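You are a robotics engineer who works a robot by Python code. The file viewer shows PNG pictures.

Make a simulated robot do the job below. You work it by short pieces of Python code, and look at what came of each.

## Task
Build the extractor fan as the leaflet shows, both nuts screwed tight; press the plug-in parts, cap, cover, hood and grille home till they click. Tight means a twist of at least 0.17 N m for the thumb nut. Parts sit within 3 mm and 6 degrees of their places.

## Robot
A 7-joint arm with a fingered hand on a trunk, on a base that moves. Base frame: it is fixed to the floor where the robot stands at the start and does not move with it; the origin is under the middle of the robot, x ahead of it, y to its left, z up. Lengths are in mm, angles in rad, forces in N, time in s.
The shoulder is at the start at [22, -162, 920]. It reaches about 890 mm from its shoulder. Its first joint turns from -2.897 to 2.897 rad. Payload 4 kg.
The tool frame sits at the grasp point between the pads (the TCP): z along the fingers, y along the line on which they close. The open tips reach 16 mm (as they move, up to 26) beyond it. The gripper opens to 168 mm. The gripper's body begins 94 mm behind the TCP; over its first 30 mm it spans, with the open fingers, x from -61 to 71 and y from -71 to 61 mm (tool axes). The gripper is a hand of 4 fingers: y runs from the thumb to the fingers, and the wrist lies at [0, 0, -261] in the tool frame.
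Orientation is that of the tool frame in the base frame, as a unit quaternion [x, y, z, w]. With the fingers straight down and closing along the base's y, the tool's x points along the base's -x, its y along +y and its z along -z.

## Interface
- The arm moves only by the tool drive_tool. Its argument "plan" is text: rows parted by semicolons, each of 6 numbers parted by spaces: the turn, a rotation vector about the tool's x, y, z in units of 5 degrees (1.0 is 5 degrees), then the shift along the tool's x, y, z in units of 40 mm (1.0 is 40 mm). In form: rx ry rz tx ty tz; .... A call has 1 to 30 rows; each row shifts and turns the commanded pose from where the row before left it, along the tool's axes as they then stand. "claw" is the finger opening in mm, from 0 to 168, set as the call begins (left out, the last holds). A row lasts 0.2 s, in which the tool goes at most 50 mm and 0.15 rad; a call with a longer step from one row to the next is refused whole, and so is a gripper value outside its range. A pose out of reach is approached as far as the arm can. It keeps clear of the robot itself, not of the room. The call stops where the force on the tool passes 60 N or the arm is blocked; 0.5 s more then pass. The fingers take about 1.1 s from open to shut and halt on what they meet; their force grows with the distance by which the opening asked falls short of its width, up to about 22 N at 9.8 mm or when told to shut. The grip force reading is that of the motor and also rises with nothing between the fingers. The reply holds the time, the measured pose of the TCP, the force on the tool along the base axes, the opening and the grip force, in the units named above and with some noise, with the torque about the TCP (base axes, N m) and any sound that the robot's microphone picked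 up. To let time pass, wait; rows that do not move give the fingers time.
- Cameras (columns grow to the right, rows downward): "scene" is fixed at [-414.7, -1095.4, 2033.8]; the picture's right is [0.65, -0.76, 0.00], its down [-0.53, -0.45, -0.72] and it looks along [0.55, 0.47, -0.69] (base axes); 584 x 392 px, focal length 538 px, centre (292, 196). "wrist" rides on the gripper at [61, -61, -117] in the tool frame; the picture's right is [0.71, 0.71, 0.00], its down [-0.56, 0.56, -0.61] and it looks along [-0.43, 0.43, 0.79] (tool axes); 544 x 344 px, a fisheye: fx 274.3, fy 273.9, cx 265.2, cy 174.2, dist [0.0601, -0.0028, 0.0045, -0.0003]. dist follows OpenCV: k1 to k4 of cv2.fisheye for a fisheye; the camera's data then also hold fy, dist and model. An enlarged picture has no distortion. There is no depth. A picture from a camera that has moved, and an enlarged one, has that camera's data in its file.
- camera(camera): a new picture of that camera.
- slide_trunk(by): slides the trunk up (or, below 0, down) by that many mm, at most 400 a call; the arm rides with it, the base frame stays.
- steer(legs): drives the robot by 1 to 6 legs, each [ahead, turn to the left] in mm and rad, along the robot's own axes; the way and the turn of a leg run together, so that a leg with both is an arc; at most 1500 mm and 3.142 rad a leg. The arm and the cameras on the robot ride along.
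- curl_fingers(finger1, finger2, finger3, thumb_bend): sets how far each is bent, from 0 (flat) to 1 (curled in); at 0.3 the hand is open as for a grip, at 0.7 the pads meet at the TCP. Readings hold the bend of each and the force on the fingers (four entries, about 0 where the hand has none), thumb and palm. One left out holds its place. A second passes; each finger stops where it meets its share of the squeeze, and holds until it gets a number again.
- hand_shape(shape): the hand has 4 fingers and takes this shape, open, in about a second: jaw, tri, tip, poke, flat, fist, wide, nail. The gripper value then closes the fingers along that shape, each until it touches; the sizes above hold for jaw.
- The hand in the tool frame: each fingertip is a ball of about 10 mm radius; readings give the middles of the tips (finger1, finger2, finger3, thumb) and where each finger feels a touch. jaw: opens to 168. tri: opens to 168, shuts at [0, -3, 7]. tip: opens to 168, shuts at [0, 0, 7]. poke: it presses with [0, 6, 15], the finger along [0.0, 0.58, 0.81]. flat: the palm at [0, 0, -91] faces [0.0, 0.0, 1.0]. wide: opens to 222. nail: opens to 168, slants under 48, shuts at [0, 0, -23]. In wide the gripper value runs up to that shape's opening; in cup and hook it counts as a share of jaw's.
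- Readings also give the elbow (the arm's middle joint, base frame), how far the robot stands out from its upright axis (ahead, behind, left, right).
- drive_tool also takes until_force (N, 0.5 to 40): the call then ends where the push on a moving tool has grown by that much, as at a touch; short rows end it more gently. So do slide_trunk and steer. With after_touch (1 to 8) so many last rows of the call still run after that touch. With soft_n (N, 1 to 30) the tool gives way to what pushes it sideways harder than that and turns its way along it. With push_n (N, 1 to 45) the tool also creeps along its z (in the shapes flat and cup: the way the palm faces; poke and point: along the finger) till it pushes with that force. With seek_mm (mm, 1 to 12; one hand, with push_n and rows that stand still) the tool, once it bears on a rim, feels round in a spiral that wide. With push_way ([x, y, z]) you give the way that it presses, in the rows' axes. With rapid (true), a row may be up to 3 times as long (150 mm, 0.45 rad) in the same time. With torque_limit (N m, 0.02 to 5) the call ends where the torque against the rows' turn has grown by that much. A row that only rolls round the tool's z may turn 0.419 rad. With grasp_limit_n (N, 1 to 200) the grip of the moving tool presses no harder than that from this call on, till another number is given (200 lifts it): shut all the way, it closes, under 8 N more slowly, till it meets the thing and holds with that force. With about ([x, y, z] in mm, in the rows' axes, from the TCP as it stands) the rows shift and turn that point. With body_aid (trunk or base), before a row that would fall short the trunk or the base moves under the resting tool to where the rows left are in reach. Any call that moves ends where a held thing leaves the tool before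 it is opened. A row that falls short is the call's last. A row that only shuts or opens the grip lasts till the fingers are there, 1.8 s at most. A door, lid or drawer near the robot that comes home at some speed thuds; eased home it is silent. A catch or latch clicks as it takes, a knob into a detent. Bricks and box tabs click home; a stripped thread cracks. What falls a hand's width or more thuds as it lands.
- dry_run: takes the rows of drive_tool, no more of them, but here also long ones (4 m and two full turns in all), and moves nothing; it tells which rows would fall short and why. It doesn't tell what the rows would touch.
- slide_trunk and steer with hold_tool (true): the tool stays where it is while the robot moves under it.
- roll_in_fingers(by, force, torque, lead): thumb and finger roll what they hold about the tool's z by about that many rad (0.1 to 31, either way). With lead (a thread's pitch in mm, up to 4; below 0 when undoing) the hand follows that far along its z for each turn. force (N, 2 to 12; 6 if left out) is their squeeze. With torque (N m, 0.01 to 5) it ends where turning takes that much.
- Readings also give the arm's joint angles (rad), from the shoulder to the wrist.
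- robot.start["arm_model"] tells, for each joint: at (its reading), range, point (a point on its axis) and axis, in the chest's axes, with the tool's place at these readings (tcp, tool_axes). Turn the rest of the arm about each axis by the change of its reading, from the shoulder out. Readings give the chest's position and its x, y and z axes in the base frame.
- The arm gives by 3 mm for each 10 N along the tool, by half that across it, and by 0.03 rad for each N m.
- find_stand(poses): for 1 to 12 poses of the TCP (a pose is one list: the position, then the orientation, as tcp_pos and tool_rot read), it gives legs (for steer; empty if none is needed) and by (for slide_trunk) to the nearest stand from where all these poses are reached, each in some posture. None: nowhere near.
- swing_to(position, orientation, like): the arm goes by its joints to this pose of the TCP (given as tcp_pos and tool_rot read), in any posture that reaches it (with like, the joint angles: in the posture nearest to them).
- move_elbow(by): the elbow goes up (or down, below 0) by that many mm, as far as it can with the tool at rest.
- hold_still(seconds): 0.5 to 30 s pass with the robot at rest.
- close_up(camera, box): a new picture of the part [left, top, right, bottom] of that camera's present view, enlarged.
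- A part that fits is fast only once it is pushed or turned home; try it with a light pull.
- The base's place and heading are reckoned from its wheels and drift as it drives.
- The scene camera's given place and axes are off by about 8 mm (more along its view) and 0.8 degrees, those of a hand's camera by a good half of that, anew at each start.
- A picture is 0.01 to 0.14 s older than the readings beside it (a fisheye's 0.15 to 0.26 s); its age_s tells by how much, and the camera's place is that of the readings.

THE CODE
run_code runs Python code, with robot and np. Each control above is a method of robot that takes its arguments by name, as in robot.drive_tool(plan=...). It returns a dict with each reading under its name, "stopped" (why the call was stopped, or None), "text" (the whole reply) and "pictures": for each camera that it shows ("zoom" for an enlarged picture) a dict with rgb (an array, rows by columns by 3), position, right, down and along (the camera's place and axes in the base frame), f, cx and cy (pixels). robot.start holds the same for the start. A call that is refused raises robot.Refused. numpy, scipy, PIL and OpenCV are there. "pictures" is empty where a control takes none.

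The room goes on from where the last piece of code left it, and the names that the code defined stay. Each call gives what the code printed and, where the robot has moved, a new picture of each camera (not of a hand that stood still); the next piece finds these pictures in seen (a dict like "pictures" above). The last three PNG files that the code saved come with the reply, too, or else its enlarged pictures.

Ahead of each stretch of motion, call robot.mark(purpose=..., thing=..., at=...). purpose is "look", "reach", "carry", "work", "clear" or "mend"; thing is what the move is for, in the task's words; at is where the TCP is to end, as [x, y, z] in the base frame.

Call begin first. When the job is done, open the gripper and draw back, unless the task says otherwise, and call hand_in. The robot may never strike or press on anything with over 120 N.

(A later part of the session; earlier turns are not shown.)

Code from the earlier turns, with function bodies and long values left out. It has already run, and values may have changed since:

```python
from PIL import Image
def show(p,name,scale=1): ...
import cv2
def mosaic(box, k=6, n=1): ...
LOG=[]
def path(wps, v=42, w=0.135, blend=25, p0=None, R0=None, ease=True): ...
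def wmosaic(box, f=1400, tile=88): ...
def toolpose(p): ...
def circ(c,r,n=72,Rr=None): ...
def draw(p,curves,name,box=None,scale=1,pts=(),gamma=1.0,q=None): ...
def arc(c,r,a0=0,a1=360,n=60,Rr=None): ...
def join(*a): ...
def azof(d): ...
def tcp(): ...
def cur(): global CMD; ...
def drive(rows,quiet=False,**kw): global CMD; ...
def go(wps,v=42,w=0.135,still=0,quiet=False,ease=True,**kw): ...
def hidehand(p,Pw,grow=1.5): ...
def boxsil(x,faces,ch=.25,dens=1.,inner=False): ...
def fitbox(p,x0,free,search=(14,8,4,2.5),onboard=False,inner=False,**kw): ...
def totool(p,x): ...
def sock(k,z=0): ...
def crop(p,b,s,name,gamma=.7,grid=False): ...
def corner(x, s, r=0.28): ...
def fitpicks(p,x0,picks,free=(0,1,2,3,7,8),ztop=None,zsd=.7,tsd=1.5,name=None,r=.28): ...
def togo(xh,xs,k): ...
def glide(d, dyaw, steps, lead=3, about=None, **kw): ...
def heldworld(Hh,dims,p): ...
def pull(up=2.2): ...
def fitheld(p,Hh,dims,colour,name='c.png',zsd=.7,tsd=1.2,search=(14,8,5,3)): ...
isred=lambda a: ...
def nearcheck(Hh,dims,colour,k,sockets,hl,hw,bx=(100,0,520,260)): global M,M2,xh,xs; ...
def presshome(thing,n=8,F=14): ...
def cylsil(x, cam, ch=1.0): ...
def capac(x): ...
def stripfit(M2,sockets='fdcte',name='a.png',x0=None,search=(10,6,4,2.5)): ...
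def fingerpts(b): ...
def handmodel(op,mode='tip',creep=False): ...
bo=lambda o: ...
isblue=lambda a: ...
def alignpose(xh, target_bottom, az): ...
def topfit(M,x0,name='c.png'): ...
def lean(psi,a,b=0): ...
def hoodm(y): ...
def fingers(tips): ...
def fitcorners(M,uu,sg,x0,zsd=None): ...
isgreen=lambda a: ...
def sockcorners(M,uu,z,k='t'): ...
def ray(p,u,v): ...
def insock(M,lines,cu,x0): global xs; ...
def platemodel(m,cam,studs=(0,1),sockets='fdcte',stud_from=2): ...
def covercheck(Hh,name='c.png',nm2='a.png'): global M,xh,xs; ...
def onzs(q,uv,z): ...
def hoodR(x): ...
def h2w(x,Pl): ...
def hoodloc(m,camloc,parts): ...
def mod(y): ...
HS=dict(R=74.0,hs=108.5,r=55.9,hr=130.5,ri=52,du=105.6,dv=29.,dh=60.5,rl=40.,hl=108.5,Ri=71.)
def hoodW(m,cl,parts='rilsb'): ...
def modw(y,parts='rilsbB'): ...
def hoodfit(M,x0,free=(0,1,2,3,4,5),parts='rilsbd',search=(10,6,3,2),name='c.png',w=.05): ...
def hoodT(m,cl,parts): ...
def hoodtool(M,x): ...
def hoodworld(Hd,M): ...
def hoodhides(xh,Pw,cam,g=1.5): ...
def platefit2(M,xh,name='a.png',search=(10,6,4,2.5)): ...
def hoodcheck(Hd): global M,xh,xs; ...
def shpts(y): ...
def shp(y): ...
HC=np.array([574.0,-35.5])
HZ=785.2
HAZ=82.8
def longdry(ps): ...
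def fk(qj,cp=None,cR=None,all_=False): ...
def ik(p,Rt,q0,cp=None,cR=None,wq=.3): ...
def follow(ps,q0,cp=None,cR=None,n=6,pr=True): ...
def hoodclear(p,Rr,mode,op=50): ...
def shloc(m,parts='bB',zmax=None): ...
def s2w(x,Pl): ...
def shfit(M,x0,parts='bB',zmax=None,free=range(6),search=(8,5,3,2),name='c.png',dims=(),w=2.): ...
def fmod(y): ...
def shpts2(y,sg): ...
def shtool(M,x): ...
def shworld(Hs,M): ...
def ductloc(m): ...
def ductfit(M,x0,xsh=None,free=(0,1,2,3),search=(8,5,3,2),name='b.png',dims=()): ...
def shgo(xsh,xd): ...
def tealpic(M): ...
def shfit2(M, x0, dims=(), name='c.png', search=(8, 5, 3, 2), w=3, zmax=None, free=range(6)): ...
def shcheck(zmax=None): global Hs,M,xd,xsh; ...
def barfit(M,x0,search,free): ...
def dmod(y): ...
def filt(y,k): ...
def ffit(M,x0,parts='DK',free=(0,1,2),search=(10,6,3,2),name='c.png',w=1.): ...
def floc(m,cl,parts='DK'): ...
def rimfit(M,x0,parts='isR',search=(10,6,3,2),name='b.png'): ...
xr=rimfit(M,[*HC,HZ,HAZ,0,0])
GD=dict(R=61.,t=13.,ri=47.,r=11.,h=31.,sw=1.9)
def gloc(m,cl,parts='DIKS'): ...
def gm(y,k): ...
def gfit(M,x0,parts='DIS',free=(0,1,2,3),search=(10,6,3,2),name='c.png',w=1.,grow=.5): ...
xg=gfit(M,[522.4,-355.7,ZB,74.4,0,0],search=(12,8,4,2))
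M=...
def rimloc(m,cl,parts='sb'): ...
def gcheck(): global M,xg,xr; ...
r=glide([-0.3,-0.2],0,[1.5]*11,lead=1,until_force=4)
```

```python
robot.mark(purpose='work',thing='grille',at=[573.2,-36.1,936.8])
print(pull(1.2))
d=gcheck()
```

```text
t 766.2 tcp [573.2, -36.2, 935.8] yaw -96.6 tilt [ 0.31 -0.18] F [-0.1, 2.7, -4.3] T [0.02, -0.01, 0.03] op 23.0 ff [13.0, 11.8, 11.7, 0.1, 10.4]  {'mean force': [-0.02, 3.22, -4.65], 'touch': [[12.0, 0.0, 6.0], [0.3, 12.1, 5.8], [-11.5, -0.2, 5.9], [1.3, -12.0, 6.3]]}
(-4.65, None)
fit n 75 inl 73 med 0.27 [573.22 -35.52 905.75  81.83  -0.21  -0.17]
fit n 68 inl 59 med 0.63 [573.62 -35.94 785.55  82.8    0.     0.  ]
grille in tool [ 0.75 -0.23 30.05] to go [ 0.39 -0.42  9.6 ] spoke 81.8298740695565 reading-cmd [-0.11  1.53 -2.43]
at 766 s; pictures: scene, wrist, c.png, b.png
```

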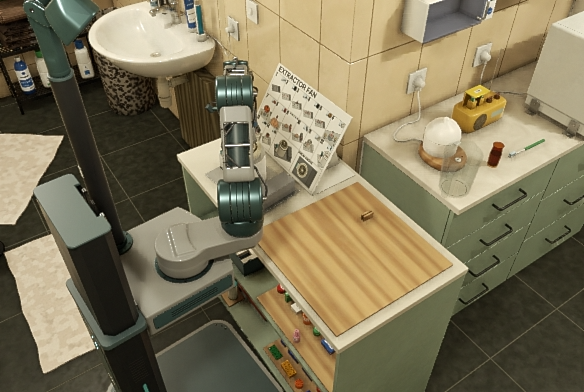

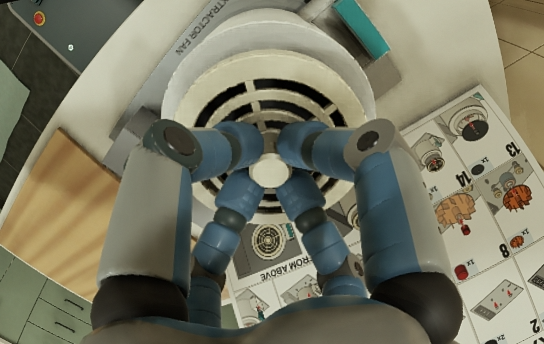

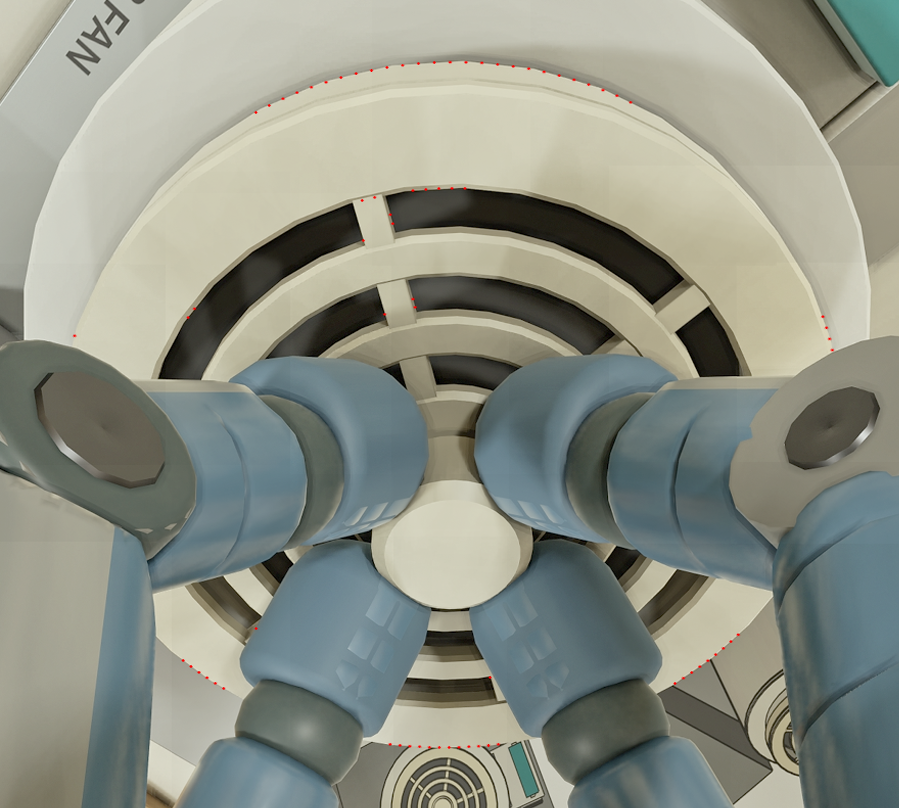

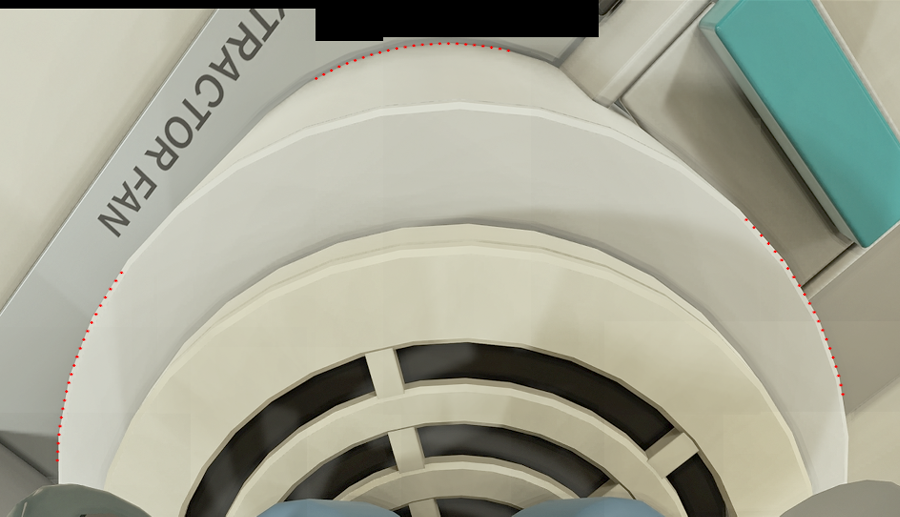

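```python
p0,R0=cur()
robot.mark(purpose='clear',thing='grille',at=[520,-330,1020])
r=drive([np.zeros(6)]+path([(p0+[0,0,40],R0,16),([562,-90,1010],R0,30),([520,-330,1020],R0,40)]),claw=70,grasp_limit_n=200); print(r.get('heard'))
S=robot.camera(camera='scene')['pictures']['scene']
Sf=mosaic([205,120,310,225],k=6,n=3); show(Sf,'h.png',1.8)
```

```text
t 771.2 tcp [521.0, -328.5, 1019.8] yaw -96.7 tilt [ 0.08 -0.09] F [0.7, -0.1, 0.2] T [0.05, 0.02, -0.01] op 70.6 ff [0.0, 0.1, 0.0, 0.0, 0.1]  {}
None
at 771 s; pictures: scene, wrist, h.png
```

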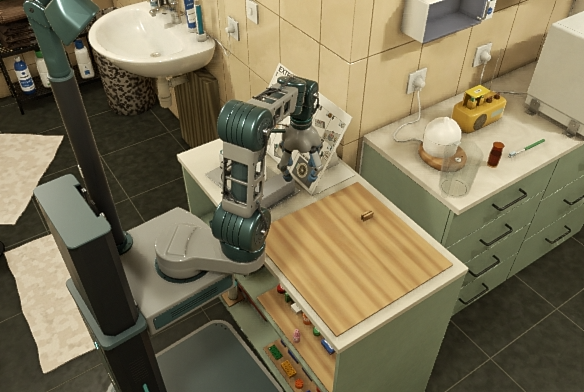

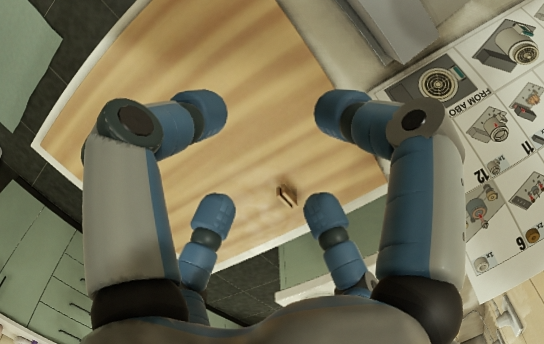

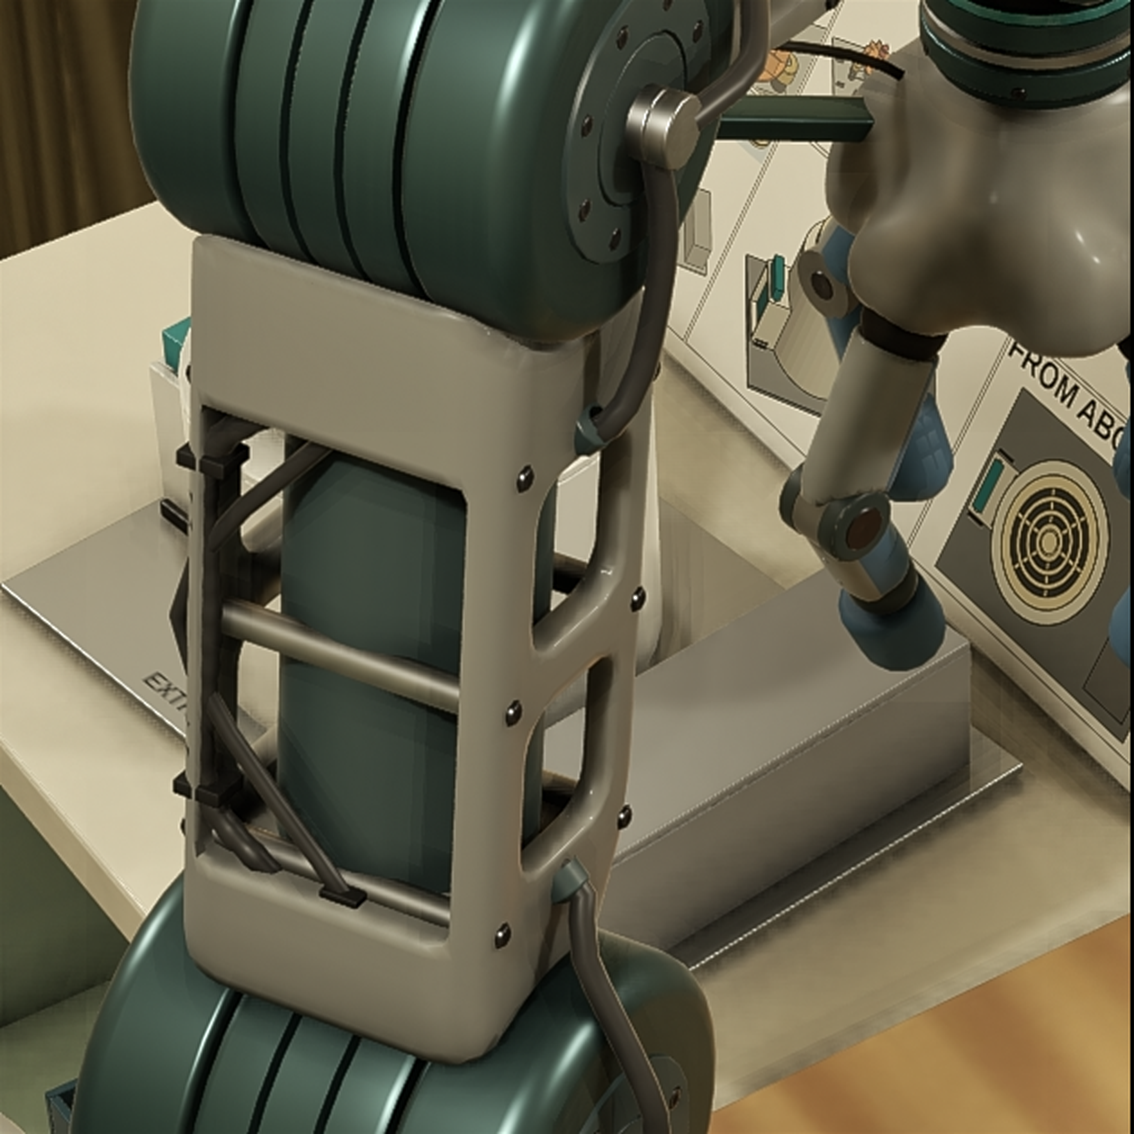

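```python
robot.mark(purpose='clear',thing='extractor fan',at=[520,-570,1020])
r=go([([520,-570,1020],cur()[1])],v=40,claw=120)
S=robot.camera(camera='scene')['pictures']['scene']
Sf=mosaic([205,120,310,225],k=6,n=3); show(Sf,'h.png',1.8)
```

```text
t 773.1 tcp [521.7, -571.5, 1020.7] yaw -96.6 tilt [-0.09 -0.08] F [0.7, -0.1, -0.1] T [0.03, 0.04, -0.01] op 119.4 ff [0.0, 0.0, 0.0, 0.0, 0.0]  {}
at 773 s; pictures: scene, wrist, h.png
```

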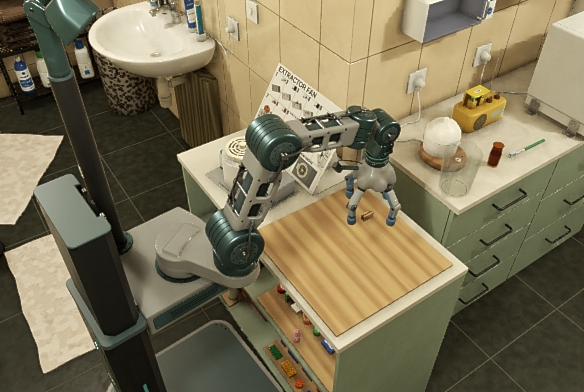

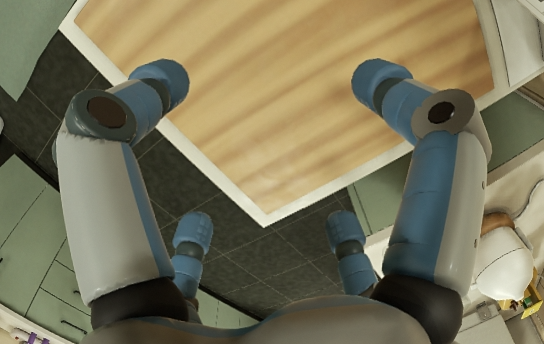

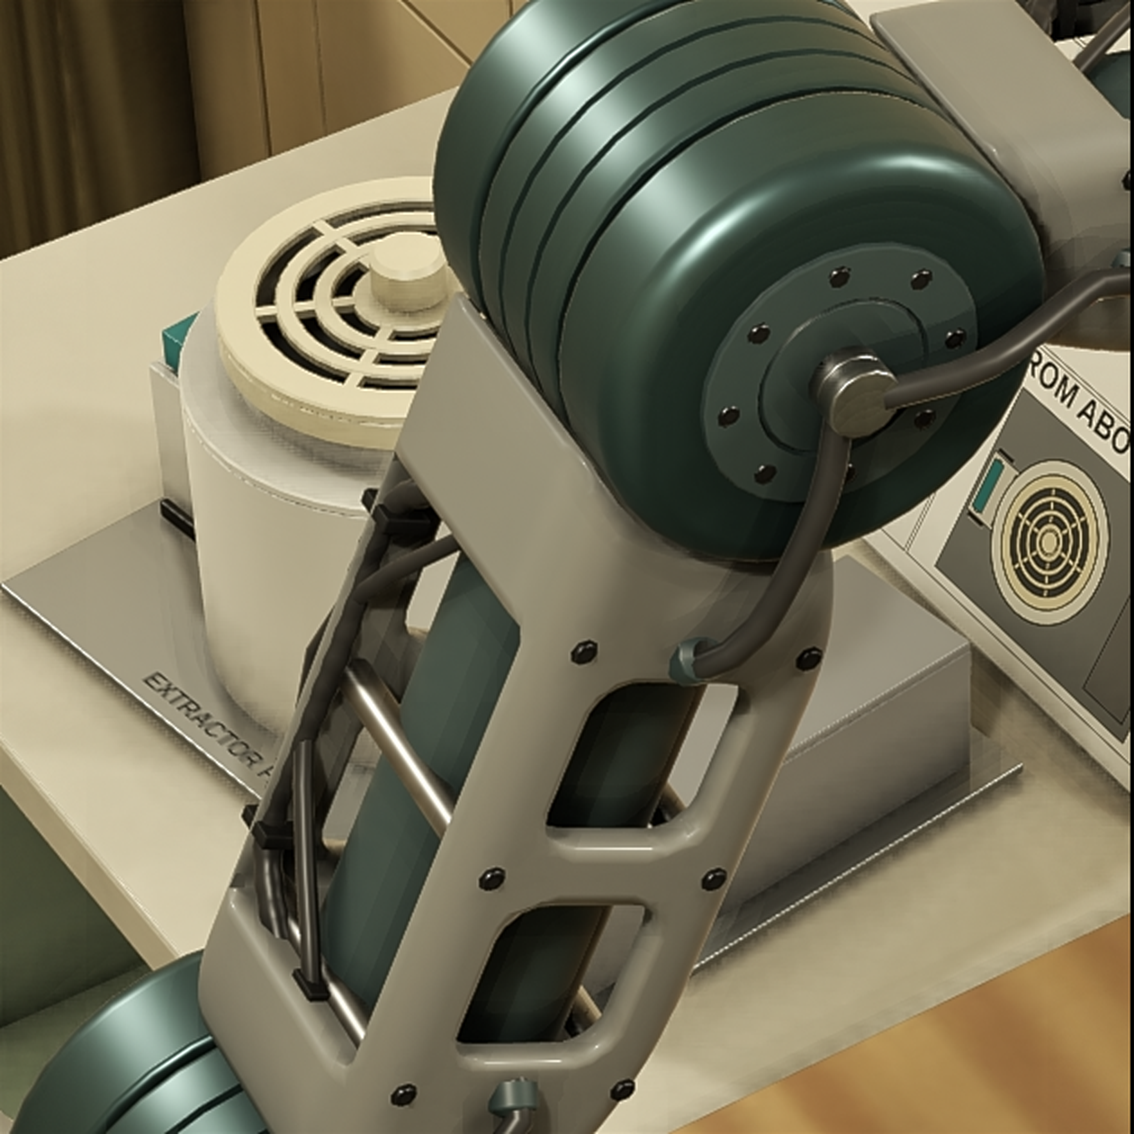

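```python
xgs=[573.5,-35.7,905.4,82.8,0,0]
_=draw(Sf,[h2w(xgs,circ([0,0,GD['t']],GD['R'],90)),h2w(xgs,circ([0,0,GD['t']],GD['ri'],70)),h2w([*HC,HZ,HAZ,0,0],circ([0,0,HS['hs']],HS['R'],90)),h2w(xgs,np.stack([np.linspace(14,47,14),np.zeros(14),np.full(14,GD['t'])],1))],'h.png',(60,70,300,320),4)
a=robot.start['pictures']['scene']['rgb']; b=S['rgb']
Image.fromarray(cv2.resize(np.vstack([a,b]),None,fx=1.7,fy=1.7,interpolation=cv2.INTER_CUBIC)).save('a.png')
print([ (l['time_s'],l['heard']) for l in LOG if l.get('heard')])
print('largest force in any reply',max(np.linalg.norm(l['wrist_force']) for l in LOG if 'wrist_force' in l))
```

```text
[(518.5, 'snap'), (542.8, 'snap'), (562.8, 'snap'), (582.7, 'snap'), (611.2, 'snap'), (612.5, 'pop'), (618.7, 'snap'), (665.0, 'snap'), (682.2, 'snap'), (706.8, 'snap'), (765.3, 'snap')]
largest force in any reply 17.08420322988462
at 773 s; pictures: h.png, a.png
```

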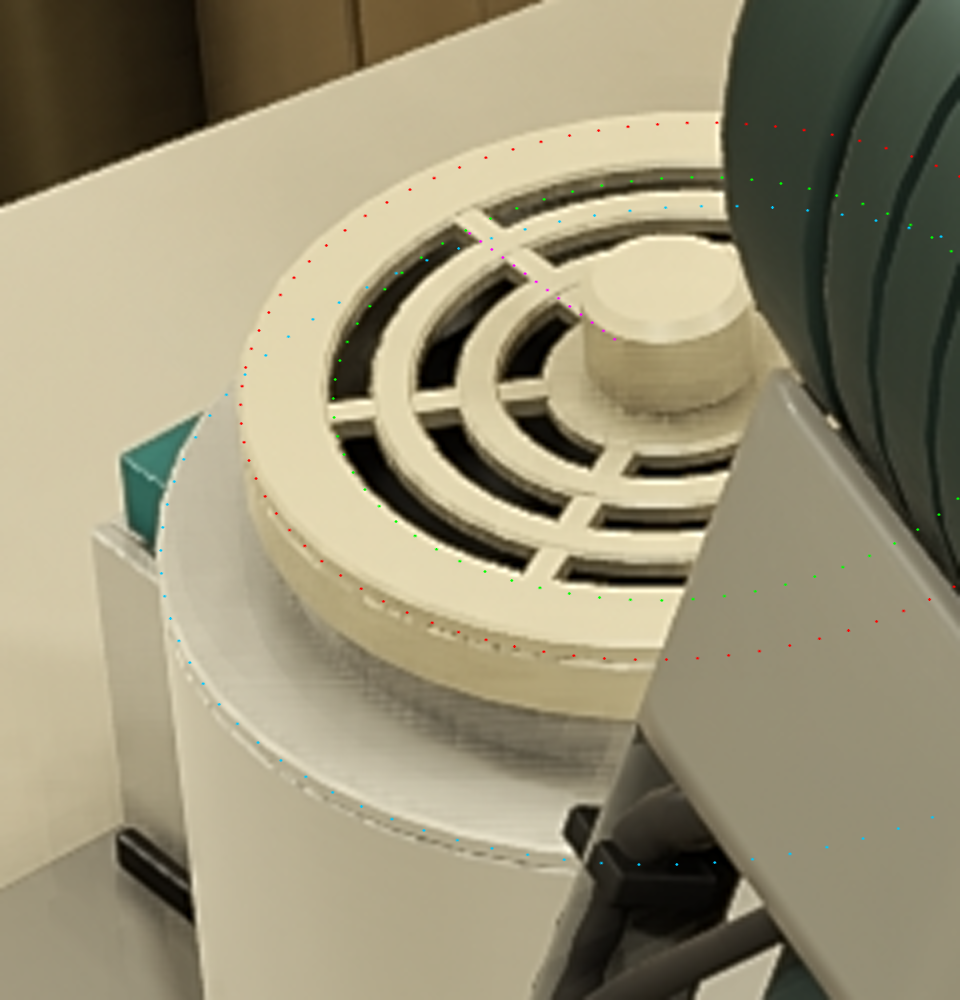

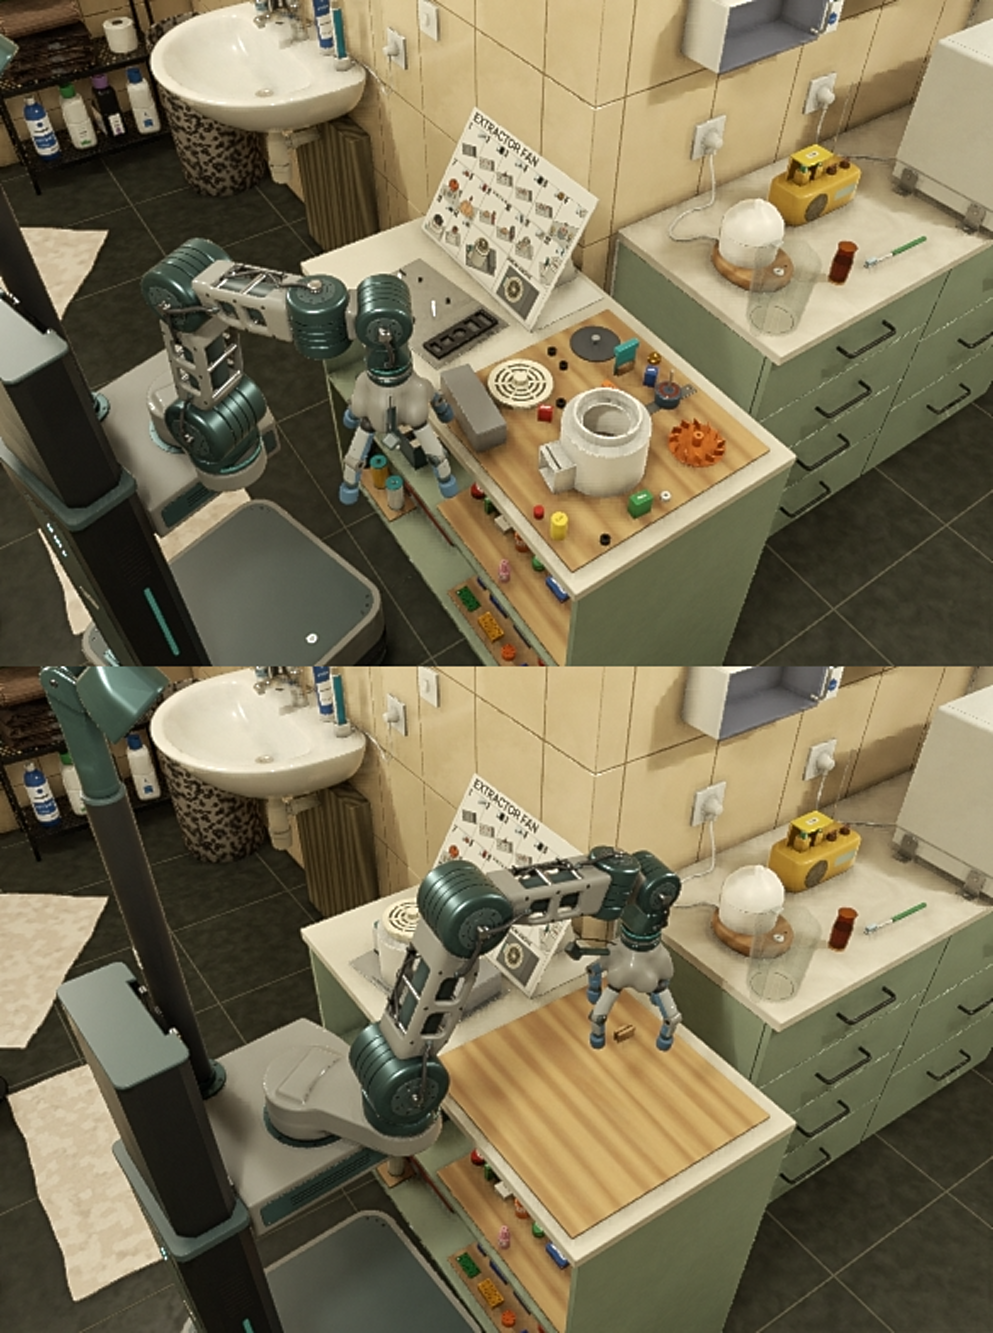

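Request:
hand_in()

```text
Handed in.
```

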